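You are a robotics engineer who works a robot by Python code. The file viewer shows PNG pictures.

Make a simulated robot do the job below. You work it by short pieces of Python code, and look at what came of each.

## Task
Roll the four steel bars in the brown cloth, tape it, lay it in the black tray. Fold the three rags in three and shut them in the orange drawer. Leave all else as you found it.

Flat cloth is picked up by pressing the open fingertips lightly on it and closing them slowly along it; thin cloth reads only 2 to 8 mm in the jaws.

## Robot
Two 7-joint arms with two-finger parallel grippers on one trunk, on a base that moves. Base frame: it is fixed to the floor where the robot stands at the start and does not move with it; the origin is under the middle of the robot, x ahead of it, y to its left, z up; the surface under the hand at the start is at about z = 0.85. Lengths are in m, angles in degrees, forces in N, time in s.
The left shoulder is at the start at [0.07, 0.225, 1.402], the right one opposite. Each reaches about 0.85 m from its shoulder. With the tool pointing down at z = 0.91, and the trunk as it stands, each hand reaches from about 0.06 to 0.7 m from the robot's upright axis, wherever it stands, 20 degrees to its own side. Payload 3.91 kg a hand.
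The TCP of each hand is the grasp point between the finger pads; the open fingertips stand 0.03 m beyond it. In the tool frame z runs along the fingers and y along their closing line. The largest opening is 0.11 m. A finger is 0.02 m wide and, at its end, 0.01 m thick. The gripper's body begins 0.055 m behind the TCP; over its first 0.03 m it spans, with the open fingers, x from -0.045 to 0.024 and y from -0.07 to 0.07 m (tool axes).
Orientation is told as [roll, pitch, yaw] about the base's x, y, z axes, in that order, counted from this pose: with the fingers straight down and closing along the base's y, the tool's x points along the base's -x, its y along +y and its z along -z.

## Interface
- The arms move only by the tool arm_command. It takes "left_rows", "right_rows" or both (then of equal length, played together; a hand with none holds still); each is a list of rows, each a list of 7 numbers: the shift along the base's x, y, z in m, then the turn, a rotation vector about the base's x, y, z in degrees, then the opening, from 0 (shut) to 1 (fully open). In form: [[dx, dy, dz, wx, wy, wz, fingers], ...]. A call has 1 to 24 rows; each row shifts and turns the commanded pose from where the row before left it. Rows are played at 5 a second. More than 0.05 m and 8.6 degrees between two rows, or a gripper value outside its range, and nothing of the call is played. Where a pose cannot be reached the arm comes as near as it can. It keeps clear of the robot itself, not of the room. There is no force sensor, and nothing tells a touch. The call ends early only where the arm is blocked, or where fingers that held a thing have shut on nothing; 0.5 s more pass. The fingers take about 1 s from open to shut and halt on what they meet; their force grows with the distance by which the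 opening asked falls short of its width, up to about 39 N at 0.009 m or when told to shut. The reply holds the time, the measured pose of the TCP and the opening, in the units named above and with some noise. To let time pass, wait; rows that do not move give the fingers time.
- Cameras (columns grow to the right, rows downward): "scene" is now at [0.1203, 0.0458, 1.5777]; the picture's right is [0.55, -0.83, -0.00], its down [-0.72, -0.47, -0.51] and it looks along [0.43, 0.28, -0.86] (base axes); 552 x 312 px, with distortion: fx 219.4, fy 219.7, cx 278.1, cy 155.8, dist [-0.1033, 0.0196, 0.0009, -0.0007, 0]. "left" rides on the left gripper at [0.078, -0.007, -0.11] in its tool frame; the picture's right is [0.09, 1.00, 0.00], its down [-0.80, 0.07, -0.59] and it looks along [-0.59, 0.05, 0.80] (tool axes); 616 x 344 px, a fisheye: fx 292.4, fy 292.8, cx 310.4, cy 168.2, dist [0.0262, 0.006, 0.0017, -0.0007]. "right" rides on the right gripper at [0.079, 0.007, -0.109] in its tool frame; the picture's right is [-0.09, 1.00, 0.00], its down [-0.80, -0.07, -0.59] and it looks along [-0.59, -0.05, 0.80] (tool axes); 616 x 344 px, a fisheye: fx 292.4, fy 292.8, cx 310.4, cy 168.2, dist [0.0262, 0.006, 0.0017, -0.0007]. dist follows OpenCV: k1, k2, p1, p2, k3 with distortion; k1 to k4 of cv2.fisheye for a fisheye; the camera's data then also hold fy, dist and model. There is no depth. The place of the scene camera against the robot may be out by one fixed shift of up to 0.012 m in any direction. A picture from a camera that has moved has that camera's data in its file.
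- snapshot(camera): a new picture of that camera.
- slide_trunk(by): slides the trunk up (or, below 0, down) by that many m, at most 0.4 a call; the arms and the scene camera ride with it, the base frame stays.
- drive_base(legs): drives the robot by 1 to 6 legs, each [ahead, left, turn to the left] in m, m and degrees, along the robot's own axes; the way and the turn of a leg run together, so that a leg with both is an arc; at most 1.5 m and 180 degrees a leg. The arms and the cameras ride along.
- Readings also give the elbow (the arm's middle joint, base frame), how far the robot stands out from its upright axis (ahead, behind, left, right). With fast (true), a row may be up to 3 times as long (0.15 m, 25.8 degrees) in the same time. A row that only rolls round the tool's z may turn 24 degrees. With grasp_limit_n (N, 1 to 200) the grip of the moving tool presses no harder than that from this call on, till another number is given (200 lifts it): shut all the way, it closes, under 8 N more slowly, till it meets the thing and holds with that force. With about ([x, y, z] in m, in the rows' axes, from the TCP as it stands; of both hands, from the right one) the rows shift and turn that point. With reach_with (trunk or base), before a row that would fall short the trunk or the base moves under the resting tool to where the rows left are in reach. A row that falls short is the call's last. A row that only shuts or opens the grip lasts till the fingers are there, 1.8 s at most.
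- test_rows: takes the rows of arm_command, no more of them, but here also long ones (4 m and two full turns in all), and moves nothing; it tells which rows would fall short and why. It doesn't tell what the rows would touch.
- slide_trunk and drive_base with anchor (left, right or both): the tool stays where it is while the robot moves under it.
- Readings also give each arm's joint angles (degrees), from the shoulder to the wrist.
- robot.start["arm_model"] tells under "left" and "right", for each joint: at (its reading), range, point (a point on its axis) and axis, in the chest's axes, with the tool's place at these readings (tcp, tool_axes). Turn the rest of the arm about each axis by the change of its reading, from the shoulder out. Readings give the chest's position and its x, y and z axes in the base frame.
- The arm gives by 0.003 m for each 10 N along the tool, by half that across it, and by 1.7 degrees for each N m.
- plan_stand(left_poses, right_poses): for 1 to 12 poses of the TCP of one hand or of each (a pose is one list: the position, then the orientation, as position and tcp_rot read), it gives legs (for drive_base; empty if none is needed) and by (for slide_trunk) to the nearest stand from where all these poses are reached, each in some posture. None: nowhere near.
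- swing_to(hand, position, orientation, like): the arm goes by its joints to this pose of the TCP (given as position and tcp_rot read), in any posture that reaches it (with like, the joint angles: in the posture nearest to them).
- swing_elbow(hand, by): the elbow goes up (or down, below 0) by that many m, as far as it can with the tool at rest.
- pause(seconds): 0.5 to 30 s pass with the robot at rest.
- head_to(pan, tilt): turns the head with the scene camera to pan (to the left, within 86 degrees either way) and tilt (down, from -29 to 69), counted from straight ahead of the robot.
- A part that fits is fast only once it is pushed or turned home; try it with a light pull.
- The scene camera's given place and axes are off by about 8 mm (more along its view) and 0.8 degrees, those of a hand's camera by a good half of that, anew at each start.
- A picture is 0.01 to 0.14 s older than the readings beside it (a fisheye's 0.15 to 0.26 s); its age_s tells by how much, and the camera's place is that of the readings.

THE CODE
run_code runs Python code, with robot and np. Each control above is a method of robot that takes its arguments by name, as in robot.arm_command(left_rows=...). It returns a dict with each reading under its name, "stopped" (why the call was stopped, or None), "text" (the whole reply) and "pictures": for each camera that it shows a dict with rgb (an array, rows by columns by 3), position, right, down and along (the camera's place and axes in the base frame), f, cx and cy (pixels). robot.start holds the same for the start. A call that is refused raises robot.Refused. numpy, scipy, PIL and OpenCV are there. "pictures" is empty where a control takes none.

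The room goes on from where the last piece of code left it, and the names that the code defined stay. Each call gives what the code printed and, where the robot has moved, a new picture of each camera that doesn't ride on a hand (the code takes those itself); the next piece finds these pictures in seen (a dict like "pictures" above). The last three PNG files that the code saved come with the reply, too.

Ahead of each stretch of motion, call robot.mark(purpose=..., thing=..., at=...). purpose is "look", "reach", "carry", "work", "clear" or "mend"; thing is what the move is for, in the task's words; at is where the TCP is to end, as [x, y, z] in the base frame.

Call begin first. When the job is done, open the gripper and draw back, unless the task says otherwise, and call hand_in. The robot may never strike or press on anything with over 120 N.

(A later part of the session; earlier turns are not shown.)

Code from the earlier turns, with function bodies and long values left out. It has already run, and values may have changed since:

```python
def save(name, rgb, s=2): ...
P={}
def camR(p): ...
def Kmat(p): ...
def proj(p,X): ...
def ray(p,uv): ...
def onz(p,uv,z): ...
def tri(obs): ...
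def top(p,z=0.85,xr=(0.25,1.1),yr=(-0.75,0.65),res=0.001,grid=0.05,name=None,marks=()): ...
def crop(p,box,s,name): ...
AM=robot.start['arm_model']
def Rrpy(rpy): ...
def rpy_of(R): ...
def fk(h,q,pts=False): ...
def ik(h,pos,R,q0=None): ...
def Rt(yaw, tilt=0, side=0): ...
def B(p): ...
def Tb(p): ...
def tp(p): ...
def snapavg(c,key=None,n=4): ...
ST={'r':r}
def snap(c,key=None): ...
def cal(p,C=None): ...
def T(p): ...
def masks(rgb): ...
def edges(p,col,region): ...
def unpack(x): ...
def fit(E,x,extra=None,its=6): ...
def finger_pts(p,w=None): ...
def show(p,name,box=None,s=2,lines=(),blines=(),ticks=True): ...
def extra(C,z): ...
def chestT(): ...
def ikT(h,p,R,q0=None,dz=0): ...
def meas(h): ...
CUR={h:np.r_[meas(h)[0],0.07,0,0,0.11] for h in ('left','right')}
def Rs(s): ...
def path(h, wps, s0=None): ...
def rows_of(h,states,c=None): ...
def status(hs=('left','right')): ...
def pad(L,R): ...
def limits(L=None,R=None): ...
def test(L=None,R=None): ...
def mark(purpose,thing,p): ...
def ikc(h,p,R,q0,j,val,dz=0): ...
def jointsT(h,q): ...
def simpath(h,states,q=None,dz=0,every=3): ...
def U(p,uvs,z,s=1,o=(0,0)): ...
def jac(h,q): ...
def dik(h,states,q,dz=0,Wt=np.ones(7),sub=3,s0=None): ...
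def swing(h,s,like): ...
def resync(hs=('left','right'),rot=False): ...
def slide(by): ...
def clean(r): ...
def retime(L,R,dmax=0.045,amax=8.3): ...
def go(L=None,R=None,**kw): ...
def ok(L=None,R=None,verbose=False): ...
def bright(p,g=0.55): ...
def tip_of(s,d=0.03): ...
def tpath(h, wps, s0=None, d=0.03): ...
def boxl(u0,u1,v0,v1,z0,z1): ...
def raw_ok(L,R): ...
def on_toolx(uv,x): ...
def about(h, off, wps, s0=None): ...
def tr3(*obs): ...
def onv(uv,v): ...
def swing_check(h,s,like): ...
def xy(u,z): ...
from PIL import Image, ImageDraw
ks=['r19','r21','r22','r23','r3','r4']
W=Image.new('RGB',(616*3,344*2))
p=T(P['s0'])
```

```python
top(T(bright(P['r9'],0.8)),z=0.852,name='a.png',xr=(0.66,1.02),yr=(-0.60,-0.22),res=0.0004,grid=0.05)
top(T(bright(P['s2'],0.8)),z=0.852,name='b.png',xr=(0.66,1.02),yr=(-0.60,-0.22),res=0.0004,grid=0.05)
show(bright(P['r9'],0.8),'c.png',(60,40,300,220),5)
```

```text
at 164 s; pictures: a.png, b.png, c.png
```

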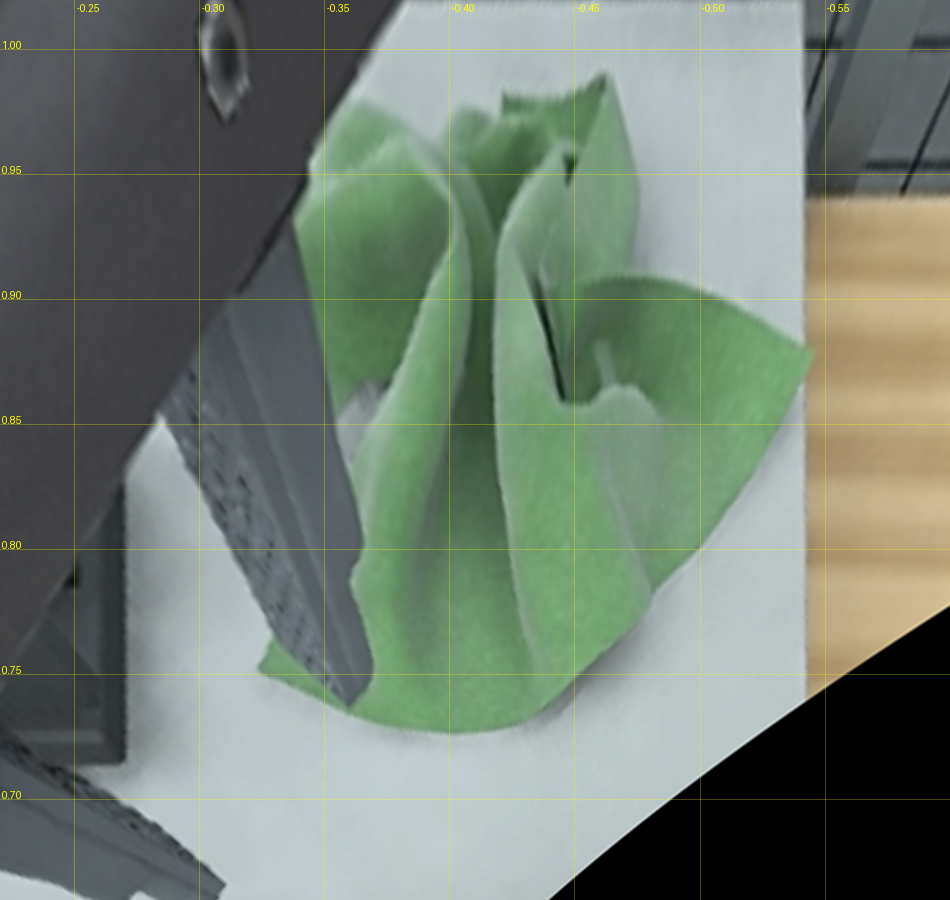

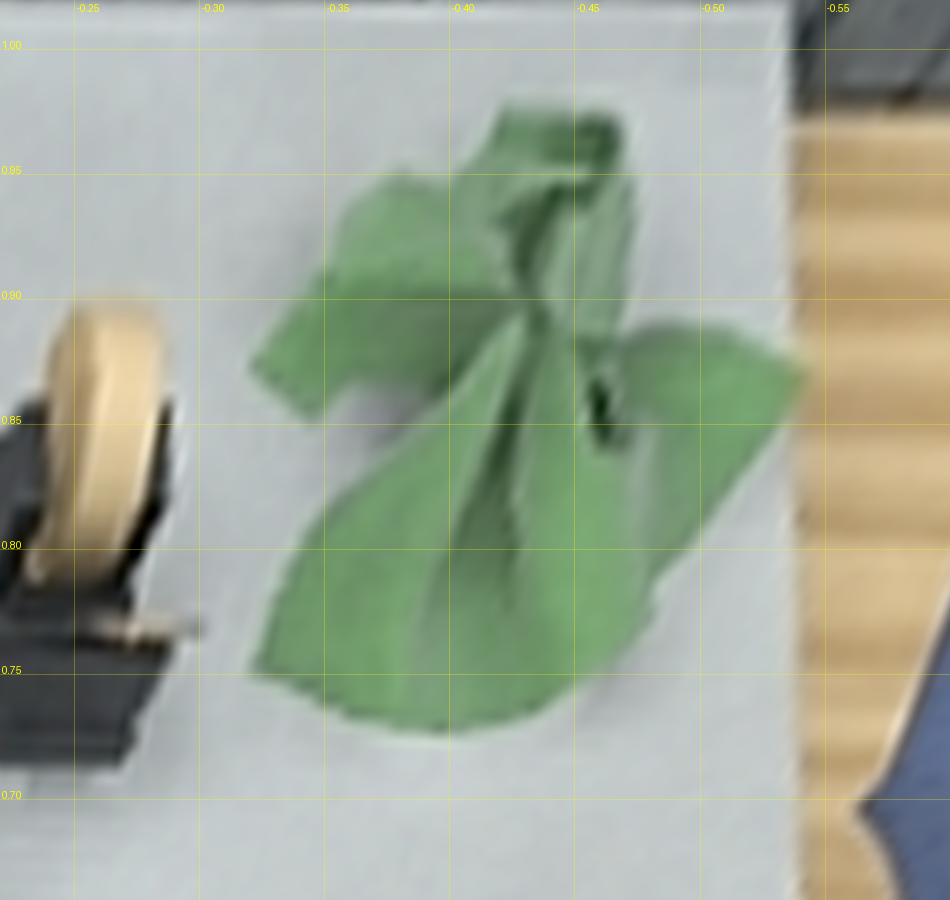

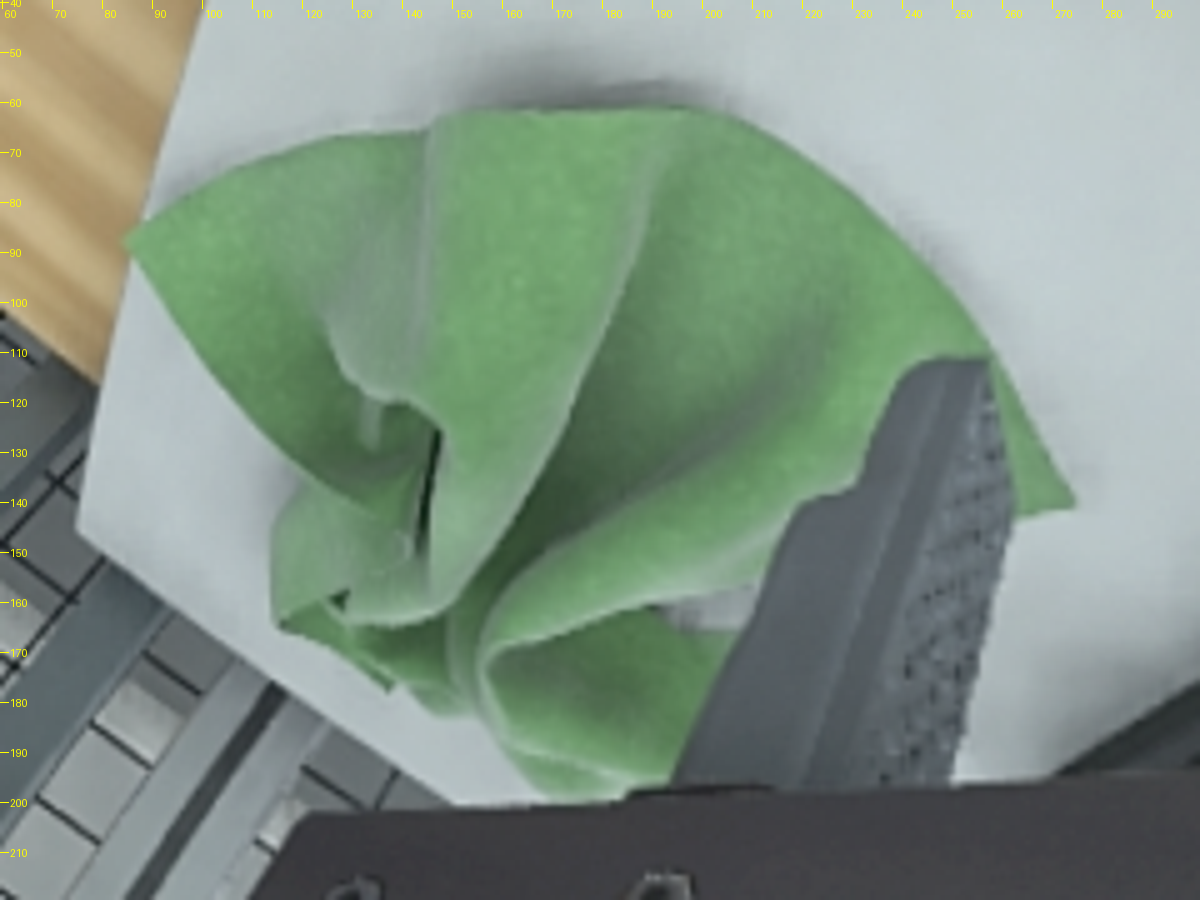

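```python
print(np.array(AM['right']['range']))
R=tpath('right',[(3,dict(u=0.545,v=-0.05,z=0.935,tilt=57,w=0.008)),(3,dict(u=0.57,v=-0.11,z=0.965,tilt=48,w=0.018))])
print(ok(None,R))
tg=np.array([0.54,-0.25,1.00,10,18,0,0.03])
for val in (-10,0,10):
    q,e=ikc('right',tg[:3],Rs(tg),np.array([10,0,-10,100,0,-90,20.]),4,val); print(q.round(0),e.round(2),jointsT('right',q)[3].round(2))
q,e=ikc('right',tg[:3],Rs(tg),np.array([10,0,-10,100,0,-90,20.]),4,0)
q1,e1=ikT('right',R[-1,:3],Rs(R[-1]))[:2]; print(np.round(q1),e1)
c,A=chestT()
for a in np.linspace(0,1,11):
    qq=np.array(q1)+(q-np.array(q1))*a; Tq,Aq=fk('right',qq); J=jointsT('right',qq); z=Tb(A.T@Aq[:,2])
    print('tip',(J[-1]+0.03*z).round(3),'z',z.round(2),'wrist',J[5].round(2),'elbow',J[3].round(2))
```

```text
[[ -66.  170.]
 [ -23.  147.]
 [-147.  147.]
 [   2.  144.]
 [ -84.   84.]
 [-115.  115.]
 [-172.  172.]]
True
[-10.  -8.  12. 125. -10. -97. -14.] 0.0 [ 0.15 -0.17  1.05]
[-11.  -5.   9. 126.   0. -96. -20.] 0.0 [ 0.15 -0.19  1.05]
[-11.  -2.   5. 125.  10. -97. -25.] 0.0 [ 0.15 -0.2   1.05]
[  75.   49. -119.  126.  -10.  -72.   29.] 0.0015158987196011986
tip [ 0.57  -0.11   0.965] z [ 0.74 -0.   -0.67] wrist [ 0.41 -0.11  1.11] elbow [ 0.39 -0.43  1.28]
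tip [ 0.575 -0.039  0.999] z [ 0.77  0.1  -0.63] wrist [ 0.41 -0.06  1.14] elbow [ 0.39 -0.4   1.25]
tip [0.578 0.017 1.04 ] z [ 0.78  0.18 -0.6 ] wrist [ 0.41 -0.02  1.17] elbow [ 0.4  -0.38  1.21]
tip [0.585 0.053 1.083] z [ 0.79  0.23 -0.57] wrist [0.41 0.   1.21] elbow [ 0.39 -0.36  1.18]
tip [0.598 0.064 1.122] z [ 0.79  0.25 -0.56] wrist [0.42 0.01 1.24] elbow [ 0.37 -0.33  1.14]
tip [0.617 0.051 1.149] z [ 0.79  0.23 -0.57] wrist [ 0.44 -0.    1.27] elbow [ 0.35 -0.31  1.11]
tip [0.637 0.014 1.156] z [ 0.77  0.19 -0.61] wrist [ 0.47 -0.03  1.29] elbow [ 0.32 -0.28  1.09]
tip [ 0.649 -0.041  1.138] z [ 0.72  0.13 -0.68] wrist [ 0.49 -0.07  1.29] elbow [ 0.28 -0.26  1.07]
tip [ 0.645 -0.108  1.097] z [ 0.63  0.08 -0.78] wrist [ 0.51 -0.12  1.27] elbow [ 0.24 -0.24  1.05]
tip [ 0.613 -0.18   1.038] z [ 0.49  0.03 -0.87] wrist [ 0.51 -0.19  1.23] elbow [ 0.2  -0.21  1.05]
tip [ 0.549 -0.25   0.971] z [ 0.31 -0.   -0.95] wrist [ 0.48 -0.25  1.18] elbow [ 0.15 -0.19  1.05]
at 164 s; pictures: scene
```

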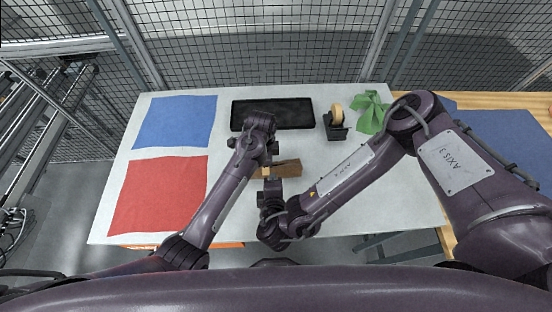

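```python
def manifold(h,s,q0,vals,j=2):
    q=np.array(q0,float)
    for val in vals:
        q,e=ikc(h,s[:3],Rs(s),q,j,val); J=jointsT(h,q); print(val,q.round(0),round(e,1),'elbow',J[3].round(2))
print('at exit pose'); manifold('right',R[-1],ST['r']['right_joint angles'],range(-140,20,20))
print('now'); manifold('right',CUR['right'],ST['r']['right_joint angles'],range(-140,0,20))
```

```text
at exit pose
-140 [ 100.   20. -140.  124.  -51.  -63.   98.] 0.0 elbow [ 0.47 -0.3   1.38]
-120 [  76.   49. -120.  126.  -13.  -72.   32.] 0.0 elbow [ 0.39 -0.42  1.29]
-100 [  46.   53. -100.  125.   32.  -70.  -25.] 0.0 elbow [ 0.32 -0.44  1.21]
-80 [ 23.  49. -80. 124.  47. -66. -51.] 0.0 elbow [ 0.28 -0.42  1.15]
-60 [  4.  39. -60. 124.  51. -61. -72.] 0.0 elbow [ 0.21 -0.39  1.11]
-40 [-14.  21. -40. 124.  48. -53. -94.] 0.0 elbow [ 0.13 -0.31  1.07]
-20 [ -31.  -16.  -20.  125.   32.  -42. -124.] 0.0 elbow [ 0.06 -0.12  1.09]
0 [ -32.  -21.  -18.  126.   28.  -41. -128.] 0.6 elbow [ 0.05 -0.1   1.1 ]
now
-140 [  73.    8. -140.  106.   17.  -93.   32.] 0.0 elbow [ 0.47 -0.24  1.25]
-120 [  64.   10. -120.  102.  -54.  -94.   83.] 0.0 elbow [ 0.45 -0.25  1.21]
-100 [  56.    9. -111.   97.  -82.  -99.  103.] 0.8 elbow [ 0.43 -0.24  1.18]
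-80 [  55.    9. -110.   97.  -82.  -99.  102.] 2.1 elbow [ 0.43 -0.24  1.17]
-60 [  54.   10. -109.   97.  -82. -100.  101.] 3.3 elbow [ 0.43 -0.24  1.17]
-40 [  54.   10. -108.   97.  -82. -101.  100.] 4.6 elbow [ 0.42 -0.24  1.17]
-20 [  53.   10. -107.   97.  -82. -101.   99.] 5.8 elbow [ 0.42 -0.24  1.16]
at 164 s; pictures: none, as the robot has not moved
```

```python
mark('reach','the roll',(0.597,0.029,0.925))
L=tpath('left',[(2,dict(z=0.880)),(4,dict(u=0.597,v=0.029,z=0.896,w=0.062,tilt=2))])
go(L,R)
for c in ('left','right'):
    snap(c,c+'_n9')
show(bright(P['left_n9'],0.7),'b.png',(160,20,460,220),4)
show(bright(P['right_n9'],0.7),'c.png',(180,20,480,220),4)
```

```text
left pos [0.5958 0.0285 0.9262] err mm [-0.1 -0.5  0.2] deg [-0.3  0.1 -0. ] w 0.0622 q [14.1, -5.4, -30.7, 86.5, 10.8, -99.6, -69.6] elbow [0.28 0.2  1.07]
right pos [ 0.5483 -0.1104  0.9854] err mm [ 0.6 -0.4  0.3] deg [-0.2  0.5  0.5] w 0.0181 q [72.5, 50.8, -118.2, 126.7, -6.7, -71.6, 23.3] elbow [ 0.38 -0.43  1.28]
t 165.7 chest [0.121 0.016 1.35 ] stopped None
at 166 s; pictures: scene, b.png, c.png
```

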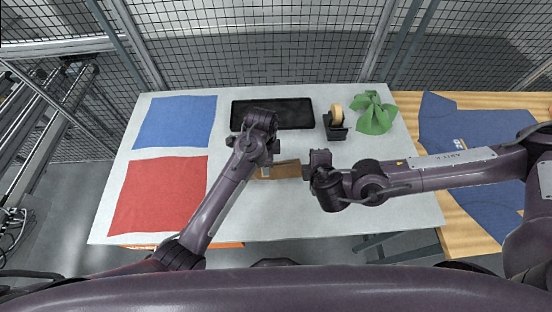

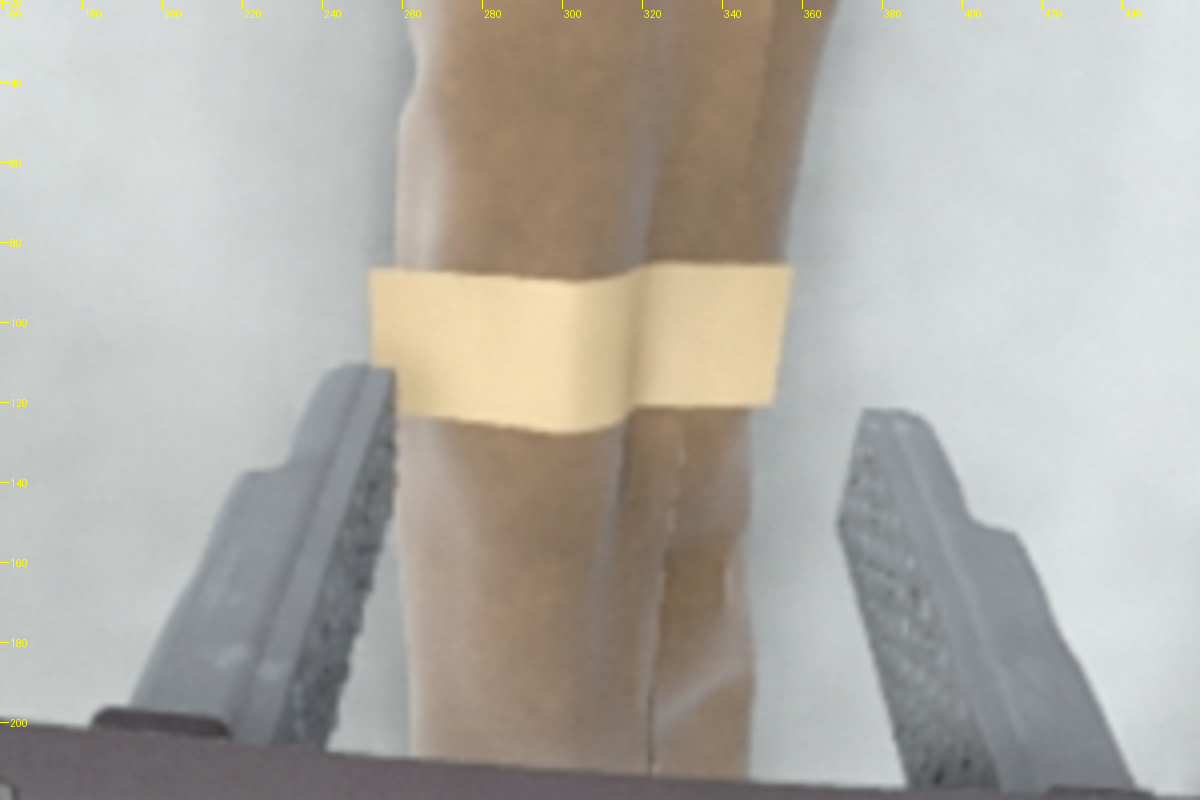

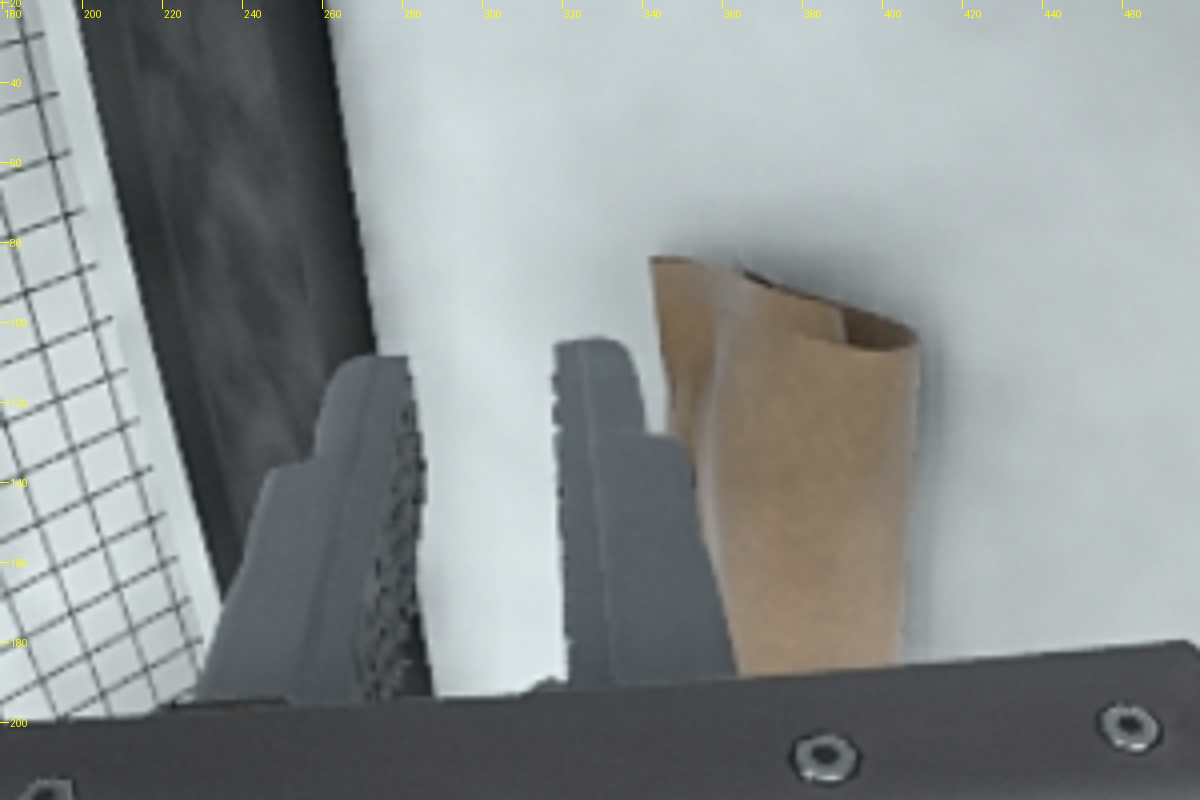

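```python
snapavg('left','l_n10',8)
p=P['l_n10']
import cv2
def enh(p,box,s,name,clip=4):
    x0,y0,x1,y1=box
    im=cv2.resize(np.asarray(p['rgb'])[y0:y1,x0:x1].astype(np.uint8),None,fx=s,fy=s,interpolation=cv2.INTER_CUBIC)
    lab=cv2.cvtColor(im,cv2.COLOR_RGB2LAB); lab[...,0]=cv2.createCLAHE(clip,(4,4)).apply(lab[...,0]); im=Image.fromarray(cv2.cvtColor(lab,cv2.COLOR_LAB2RGB))
    d=ImageDraw.Draw(im); st=10 if s>=4 else 20
    for x in range(-(-x0//st)*st,x1,st): d.line([((x-x0+.5)*s,0),((x-x0+.5)*s,8)],fill=(255,255,0)); d.text(((x-x0+.5)*s+2,8),str(x),fill=(255,255,0))
    for y in range(-(-y0//st)*st,y1,st): d.line([(0,(y-y0+.5)*s),(8,(y-y0+.5)*s)],fill=(255,255,0)); d.text((10,(y-y0+.5)*s-5),str(y),fill=(255,255,0))
    im.save(name)
enh(p,(230,0,400,220),5,'a.png')
enh(P['left_n0'],(210,0,380,220),5,'b.png')
print(U(p,[(315,125),(331,128),(322,210),(355,103),(347,130),(351,20),(349,75)],0.868))
```

```text
[[ 0.59752785  0.01730531  0.868     ]
 [ 0.60818528  0.01590792  0.868     ]
 [ 0.61068555 -0.05916471  0.868     ]
 [ 0.6210599   0.03509585  0.868     ]
 [ 0.61895803  0.01529446  0.868     ]
 [ 0.61107167  0.08600477  0.868     ]
 [ 0.61451417  0.05307014  0.868     ]]
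at 166 s; pictures: a.png, b.png
```

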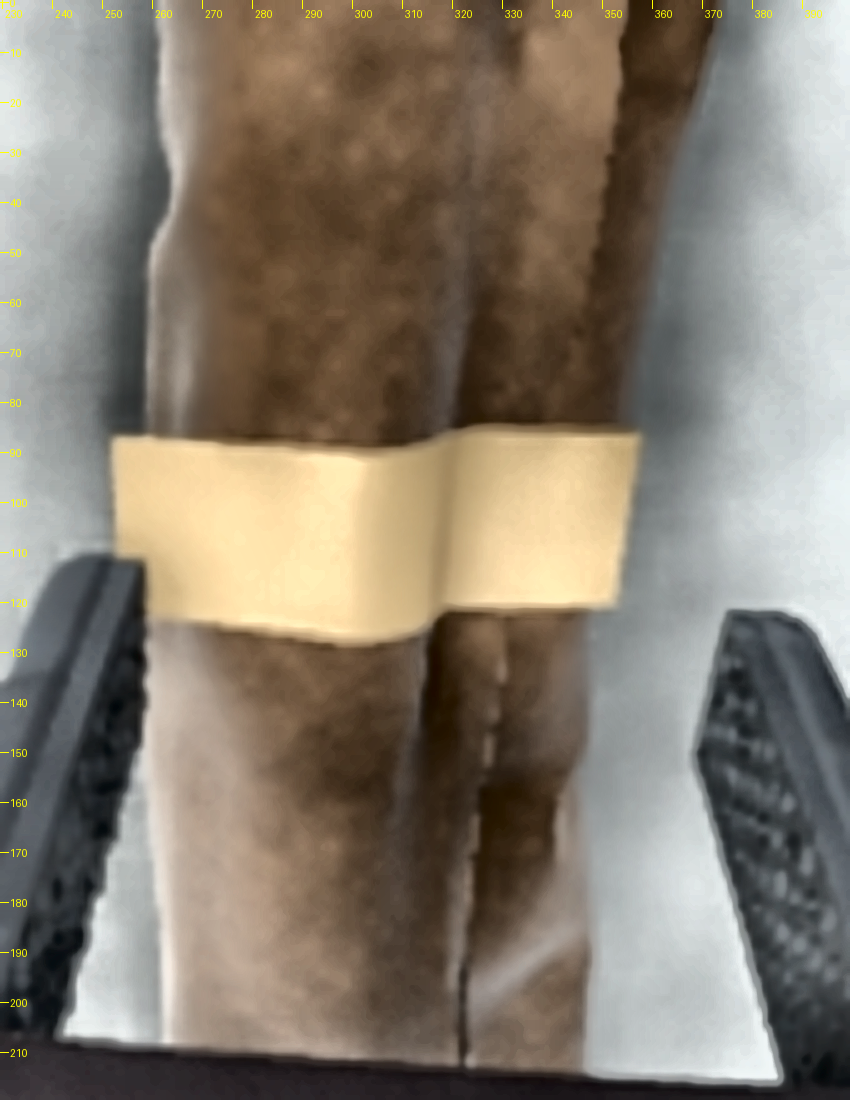

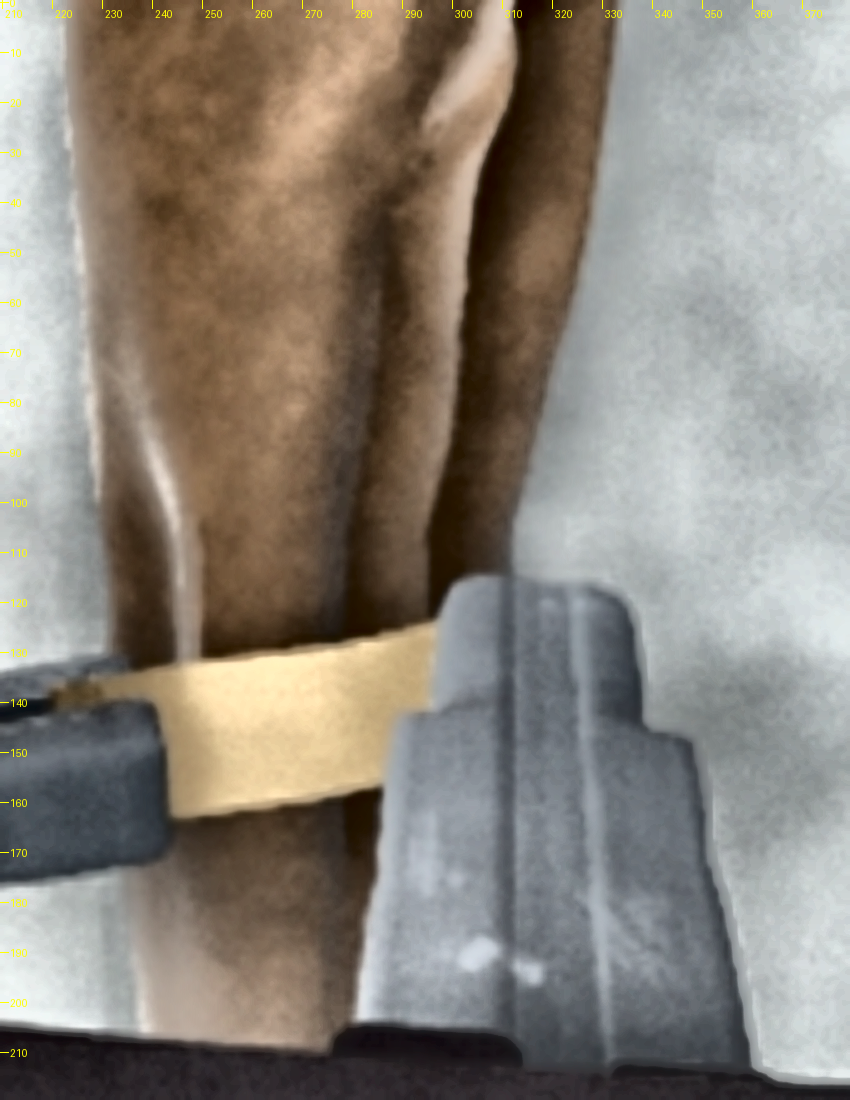

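```python
import linecache
snapavg('scene','s_n11',8)
show(bright(P['s_n11'],0.6),'a.png',(310,90,370,150),16)
show(bright(P['s35'],0.6),'b.png',(310,90,370,150),16)
W=Image.new('RGB',(1500,750))
for i,k in enumerate(['r36','r37','r38']):
    W.paste(Image.fromarray(bright(P[k],0.6)['rgb']).crop((230,0,397,250)).resize((500,750),Image.BICUBIC),(500*i,0))
W.save('c.png')
```

```text
at 166 s; pictures: a.png, b.png, c.png
```

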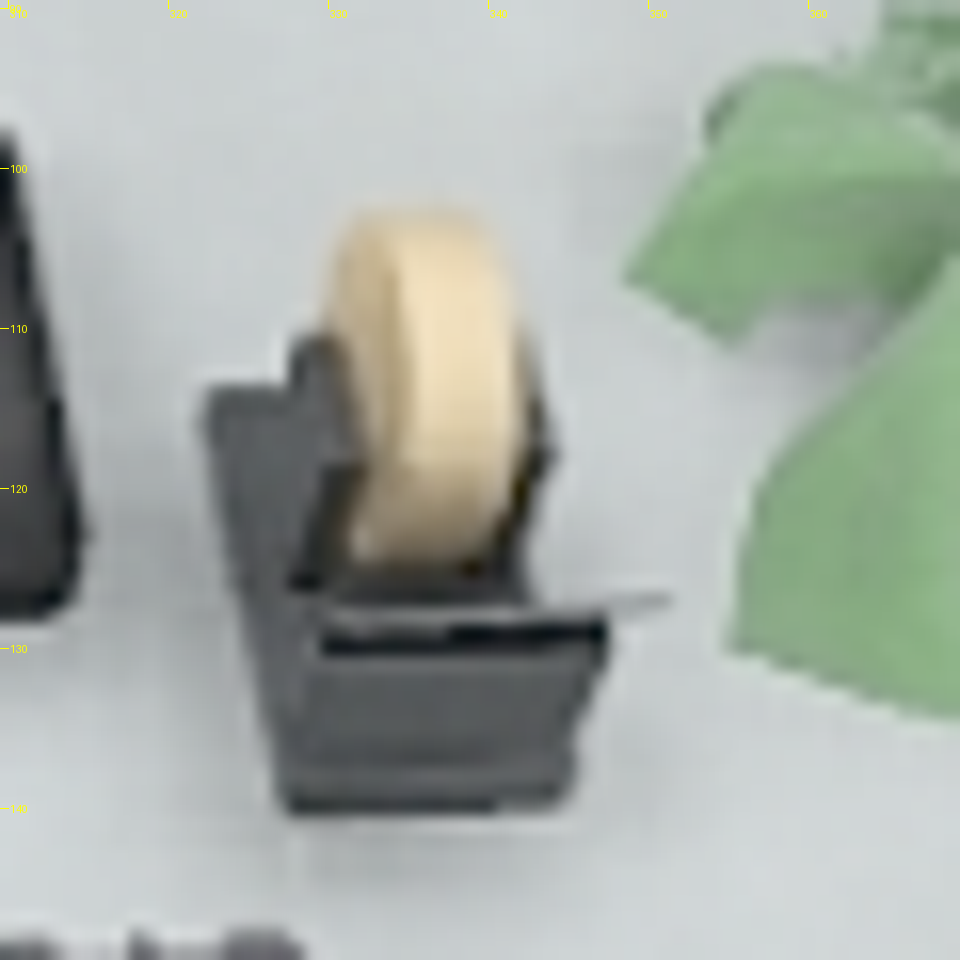

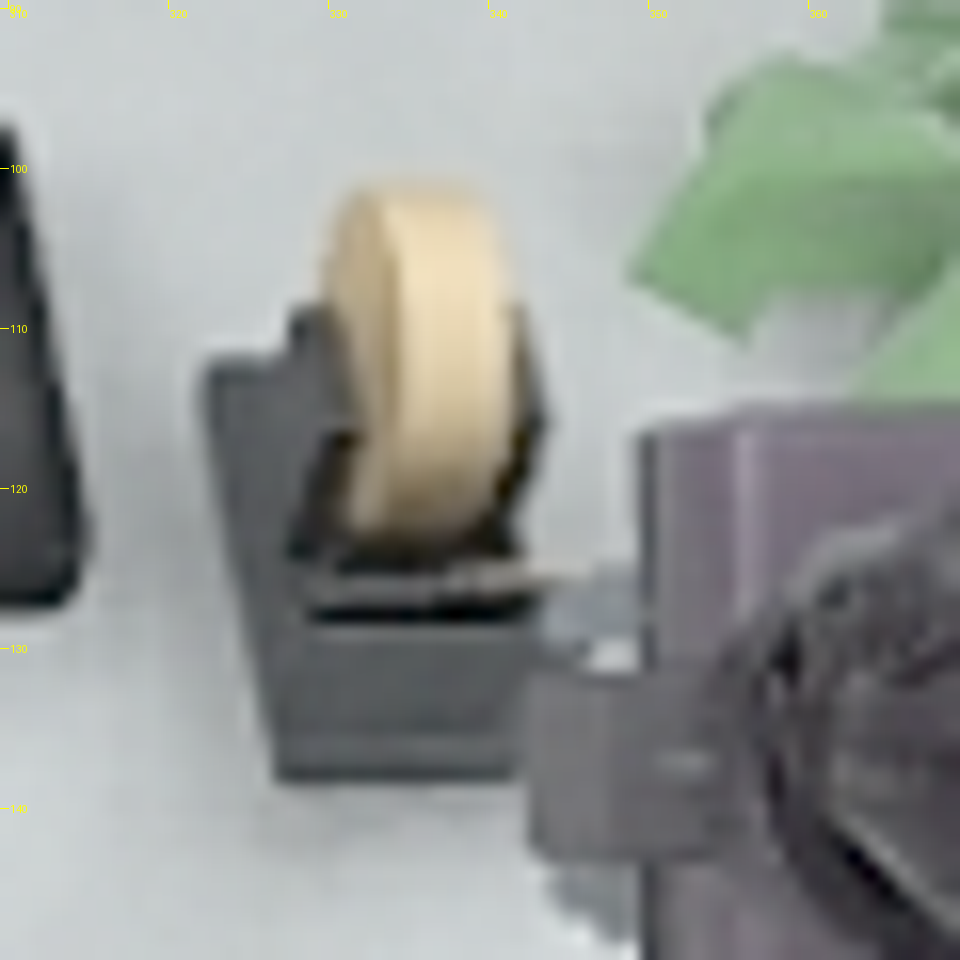

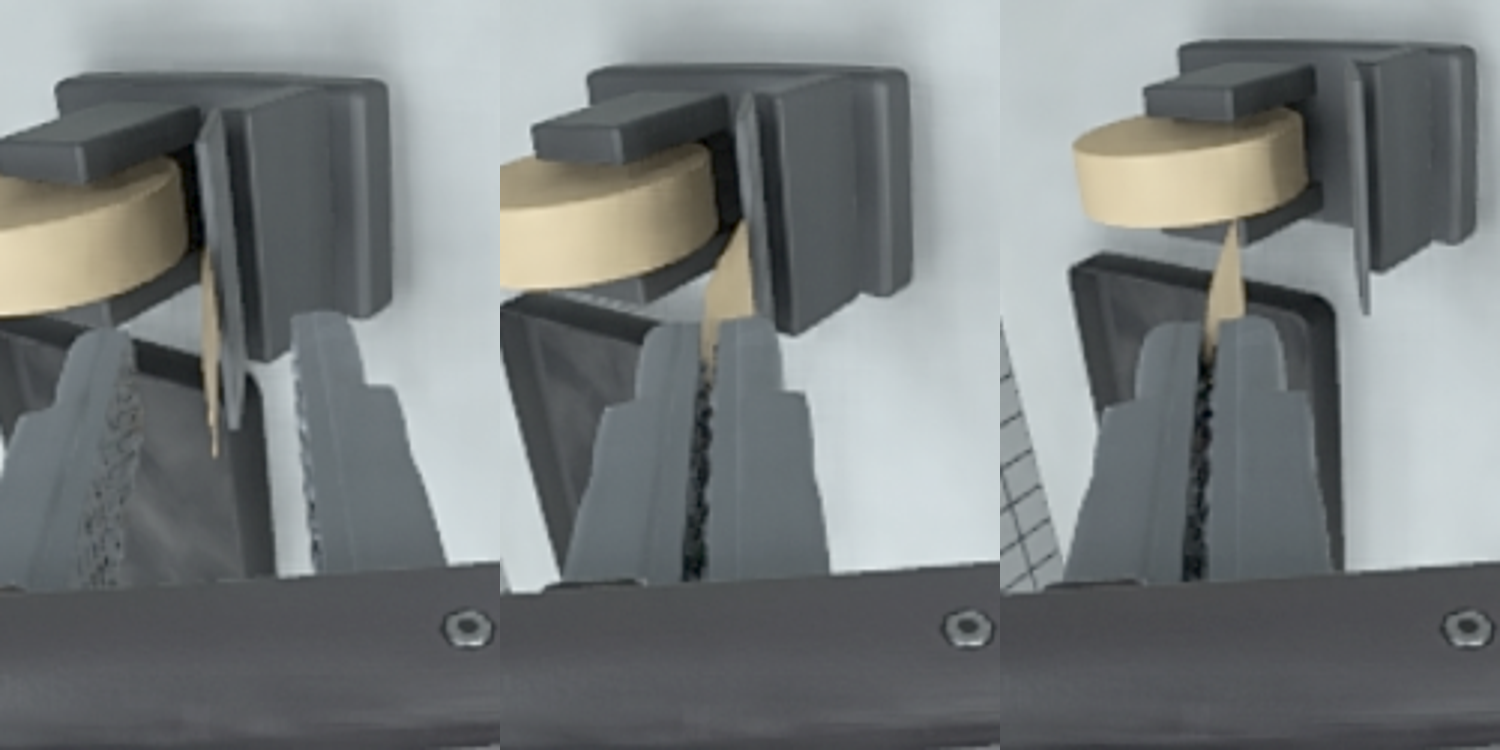

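```python
for k in ('s9','s19','s_n11'):
    print(k,np.asarray(P[k]['rgb'])[124:129,338:345].astype(int)[...,0].__sub__(np.asarray(P[k]['rgb'])[124:129,338:345].astype(int)[...,2]).tolist())
a=tr3(('left_n7',(225.5,121.5)),('right_n7',(336,142.5)),('l_n10',(251.5,87)))
b=tr3(('left_n7',(230,160)),('right_n7',(335.5,111)))
print('far corners',U(P['l_n10'],[(357.5,86),(353,121)],0.869))
tr3(('left_n7',(342.5,113.5)),('l_n10',(357.5,86)))
L=tpath('left',[(9,dict(u=0.607,v=0.033,z=0.893,yaw=-165,tilt=2,w=0.034)),(2,dict(z=0.885,yaw=-180,tilt=1,w=0.031)),(3,dict(z=0.866))])
print(ok(L,None))
R=tpath('right',[(4,dict(u=0.545,v=-0.04,z=0.925,tilt=60)),(4,dict(u=0.545,v=0.033,z=0.891,tilt=68,w=0.013)),(4,dict(u=0.571,z=0.881))])
print(ok(None,R),ok(L,R))
```

```text
s9 [[3, 3, 3, 1, -1, -4, -5], [0, 3, 5, 4, 4, 2, 1], [1, 2, 5, 6, 6, 4, 3], [0, 1, 2, 2, 3, 2, 1], [-1, -1, 0, -1, 0, -1, -1]]
s19 [[4, 2, 0, 0, 0, -2, -2], [1, 1, 0, 2, 5, 4, 3], [0, 0, -1, 1, 4, 5, 5], [-1, -1, -1, 0, 1, 2, 2], [-2, -2, -1, 0, 0, -1, -2]]
s_n11 [[15, 13, 6, 1, -3, -6, -8], [7, 6, 2, -2, -5, -7, -8], [0, 0, -1, -3, -5, -7, -9], [-3, -3, -3, -3, -5, -5, -7], [-3, -4, -4, -4, -4, -5, -5]]
[0.561  0.0441 0.8826] [array([-1.4, -1.6]), array([1.9, 3. ]), array([3.9, 4.9])]
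[0.5626 0.019  0.8819] [array([0.7, 1.1]), array([0.7, 0.8])]
far corners [[0.62054621 0.04694656 0.869     ]
 [0.62161993 0.02280174 0.869     ]]
[0.6174 0.052  0.8832] [array([-0.2, -0.1]), array([0.1, 0.1])]
True
True True
at 166 s; pictures: scene
```

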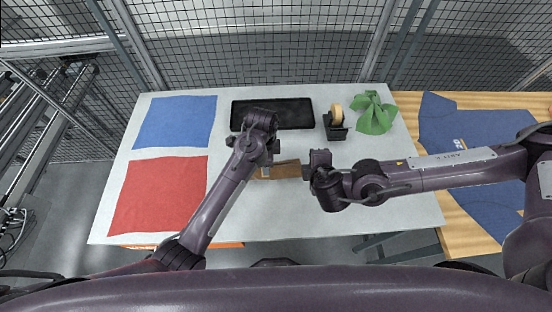

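```python
mark('mend','tape',(0.607,0.034,0.915))
L=tpath('left',[(9,dict(u=0.607,v=0.034,z=0.895,yaw=-165,tilt=2,w=0.036)),(2,dict(z=0.886,yaw=-180,tilt=1,w=0.032))])
R=tpath('right',[(2,dict()),(4,dict(u=0.545,v=-0.04,z=0.925,tilt=60)),(5,dict(u=0.545,v=0.032,z=0.891,tilt=68,w=0.013))])
go(L,R)
snapavg('left','l_n12',3); snapavg('right','r_n12',3)
show(bright(P['l_n12'],0.7),'b.png',(200,20,440,220),5)
show(bright(P['r_n12'],0.7),'c.png',(200,20,440,220),5)
```

```text
left pos [0.6062 0.0333 0.9173] err mm [-0.3 -0.7  1.3] deg [-0.2  0.3 -0. ] w 0.0311 q [14.9, -8.1, -22.9, 82.8, -10.9, -98.9, -145.2] elbow [0.28 0.19 1.07]
right pos [0.5164 0.0315 0.9031] err mm [-0.8 -0.5  0.9] deg [-0.1  0.5  0.6] w 0.0122 q [69.6, -0.7, -144.1, 97.2, 12.8, -96.0, 41.1] elbow [ 0.46 -0.19  1.23]
t 169.1 chest [0.12  0.017 1.349] stopped None
at 169 s; pictures: scene, b.png, c.png
```

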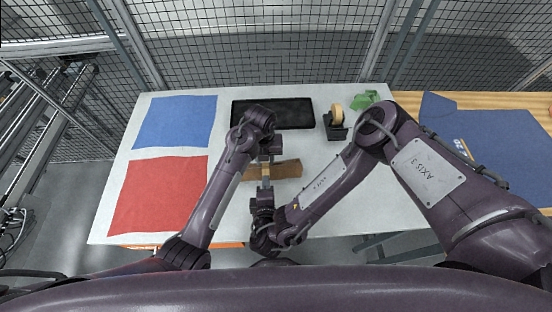

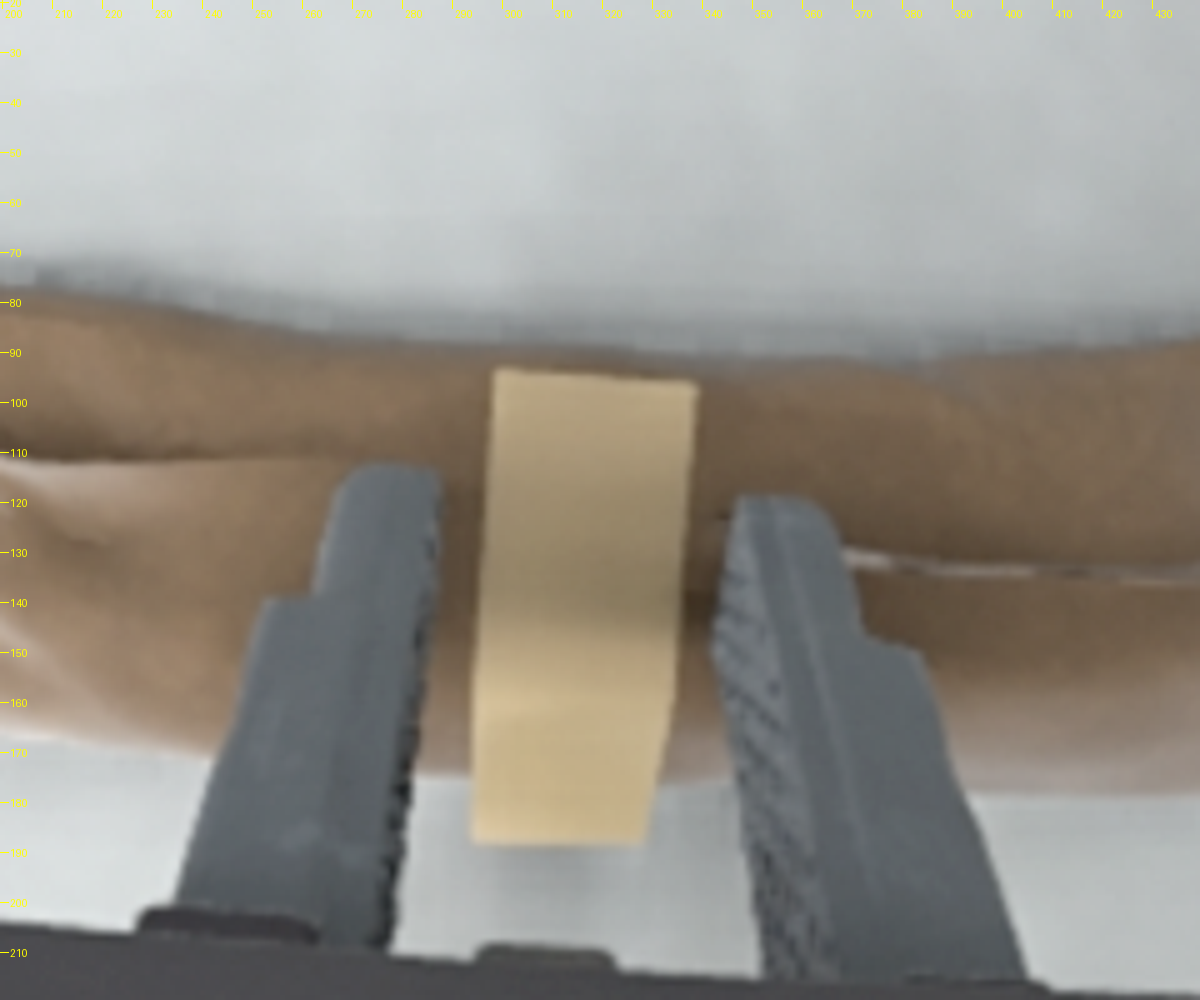

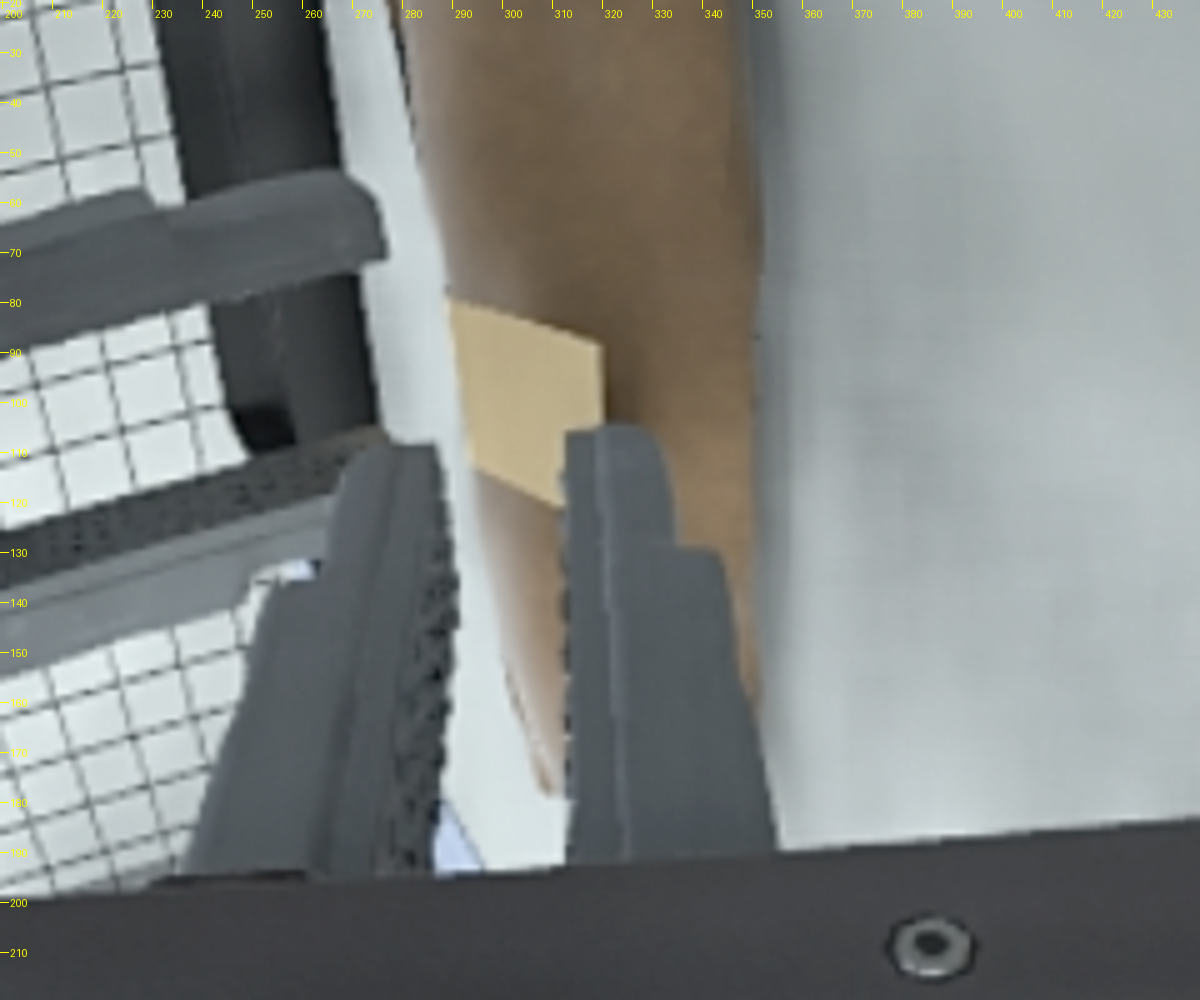

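```python
f1=tr3(('l_n10',(357.5,86)),('l_n12',(298,93.3)))
f2=tr3(('l_n10',(353,121)),('l_n12',(339,96)))
n1=tr3(('l_n10',(251.5,87)),('l_n12',(293.5,187.5)))
n2=tr3(('r_n12',(319.5,88.5)),('l_n12',(328.5,188.5)))
def cross_uz(o1,o2):
    # where two rays cross in the u-z plane (for an edge that runs along v)
    A=[];b=[];rs=[]
    for key,uv in (o1,o2):
        q=T(P[key]); r=ray(q,uv)[0]; n=np.array([r[2],-r[0]]); A.append(n); b.append(n@q['position'][[0,2]]); rs.append((q['position'],r))
    x=np.linalg.solve(A,b); return x.round(4),[round(float(p[1]+r[1]*(x[1]-p[2])/r[2]),3) for p,r in rs]
print('hem +v',cross_uz(('l_n10',(347,65)),('l_n12',(262,111))))
print('hem -v',cross_uz(('l_n10',(329.5,135)),('l_n12',(368,131))))
print('hem -v',cross_uz(('l_n10',(331,126)),('l_n12',(344,123))))
print('far edge',cross_uz(('l_n10',(354,80)),('l_n12',(290,88.5))))
print('ridge edge of tape',tr3(('r_n12',(289,79)),('l_n12',(334,158))))
enh(P['l_n12'],(220,60,420,200),6,'a.png')
```

```text
[0.6203 0.0461 0.8685] [array([-0.7,  1. ]), array([-1. , -0.8])]
[0.6212 0.0224 0.8695] [array([-0.6,  0.9]), array([-0.9, -0.8])]
[0.5578 0.0446 0.878 ] [array([-0.5,  0.8]), array([-0.6, -0.5])]
[0.5558 0.0196 0.8742] [array([0.1, 1.3]), array([ 1. , -0.3])]
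hem +v (array([0.6109, 0.8768]), [0.062, 0.065])
hem -v (array([0.6058, 0.8814]), [0.018, 0.004])
hem -v (array([0.6068, 0.8759]), [0.022, 0.017])
far edge (array([0.6196, 0.8608]), [0.048, 0.051])
[0.5864 0.0206 0.8825] [array([0.1, 0.8]), array([ 0.9, -0.2])]
ridge edge of tape [0.58639324 0.02059074 0.8824794 ]
at 169 s; pictures: a.png
```

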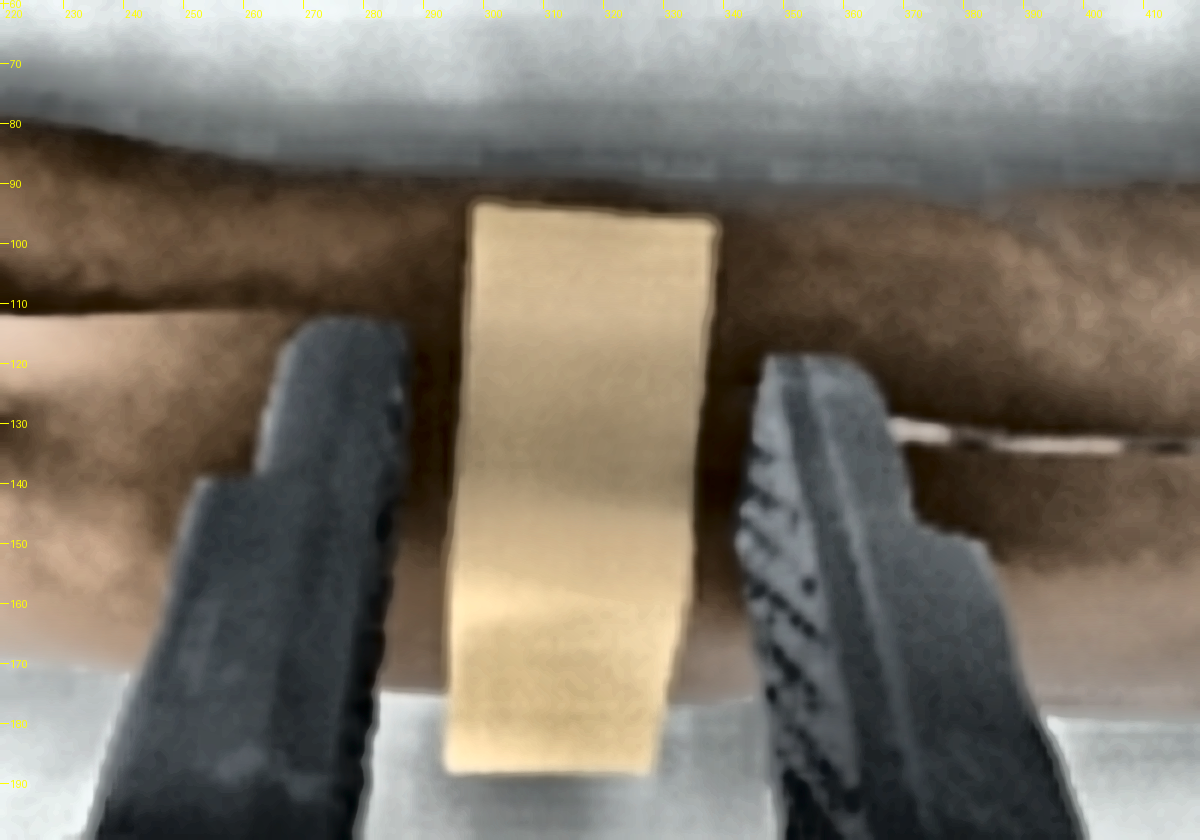

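```python
L=tpath('left',[(4,dict(u=0.608,v=0.0347,z=0.8660,tilt=1))])
go(L,None)
snapavg('left','l_n13',3); snapavg('right','r_n13',3)
show(bright(P['l_n13'],0.7),'b.png',(200,20,440,220),5)
show(bright(P['r_n13'],0.7),'c.png',(200,20,440,220),5)
```

```text
left pos [0.6076 0.0344 0.8975] err mm [ 0.1 -0.3  1.5] deg [-0.2  0.3 -0. ] w 0.0311 q [15.0, -7.6, -23.1, 79.8, -11.1, -95.7, -144.8] elbow [0.28 0.19 1.07]
t 170.3 chest [0.121 0.017 1.35 ] stopped None
at 170 s; pictures: scene, b.png, c.png
```

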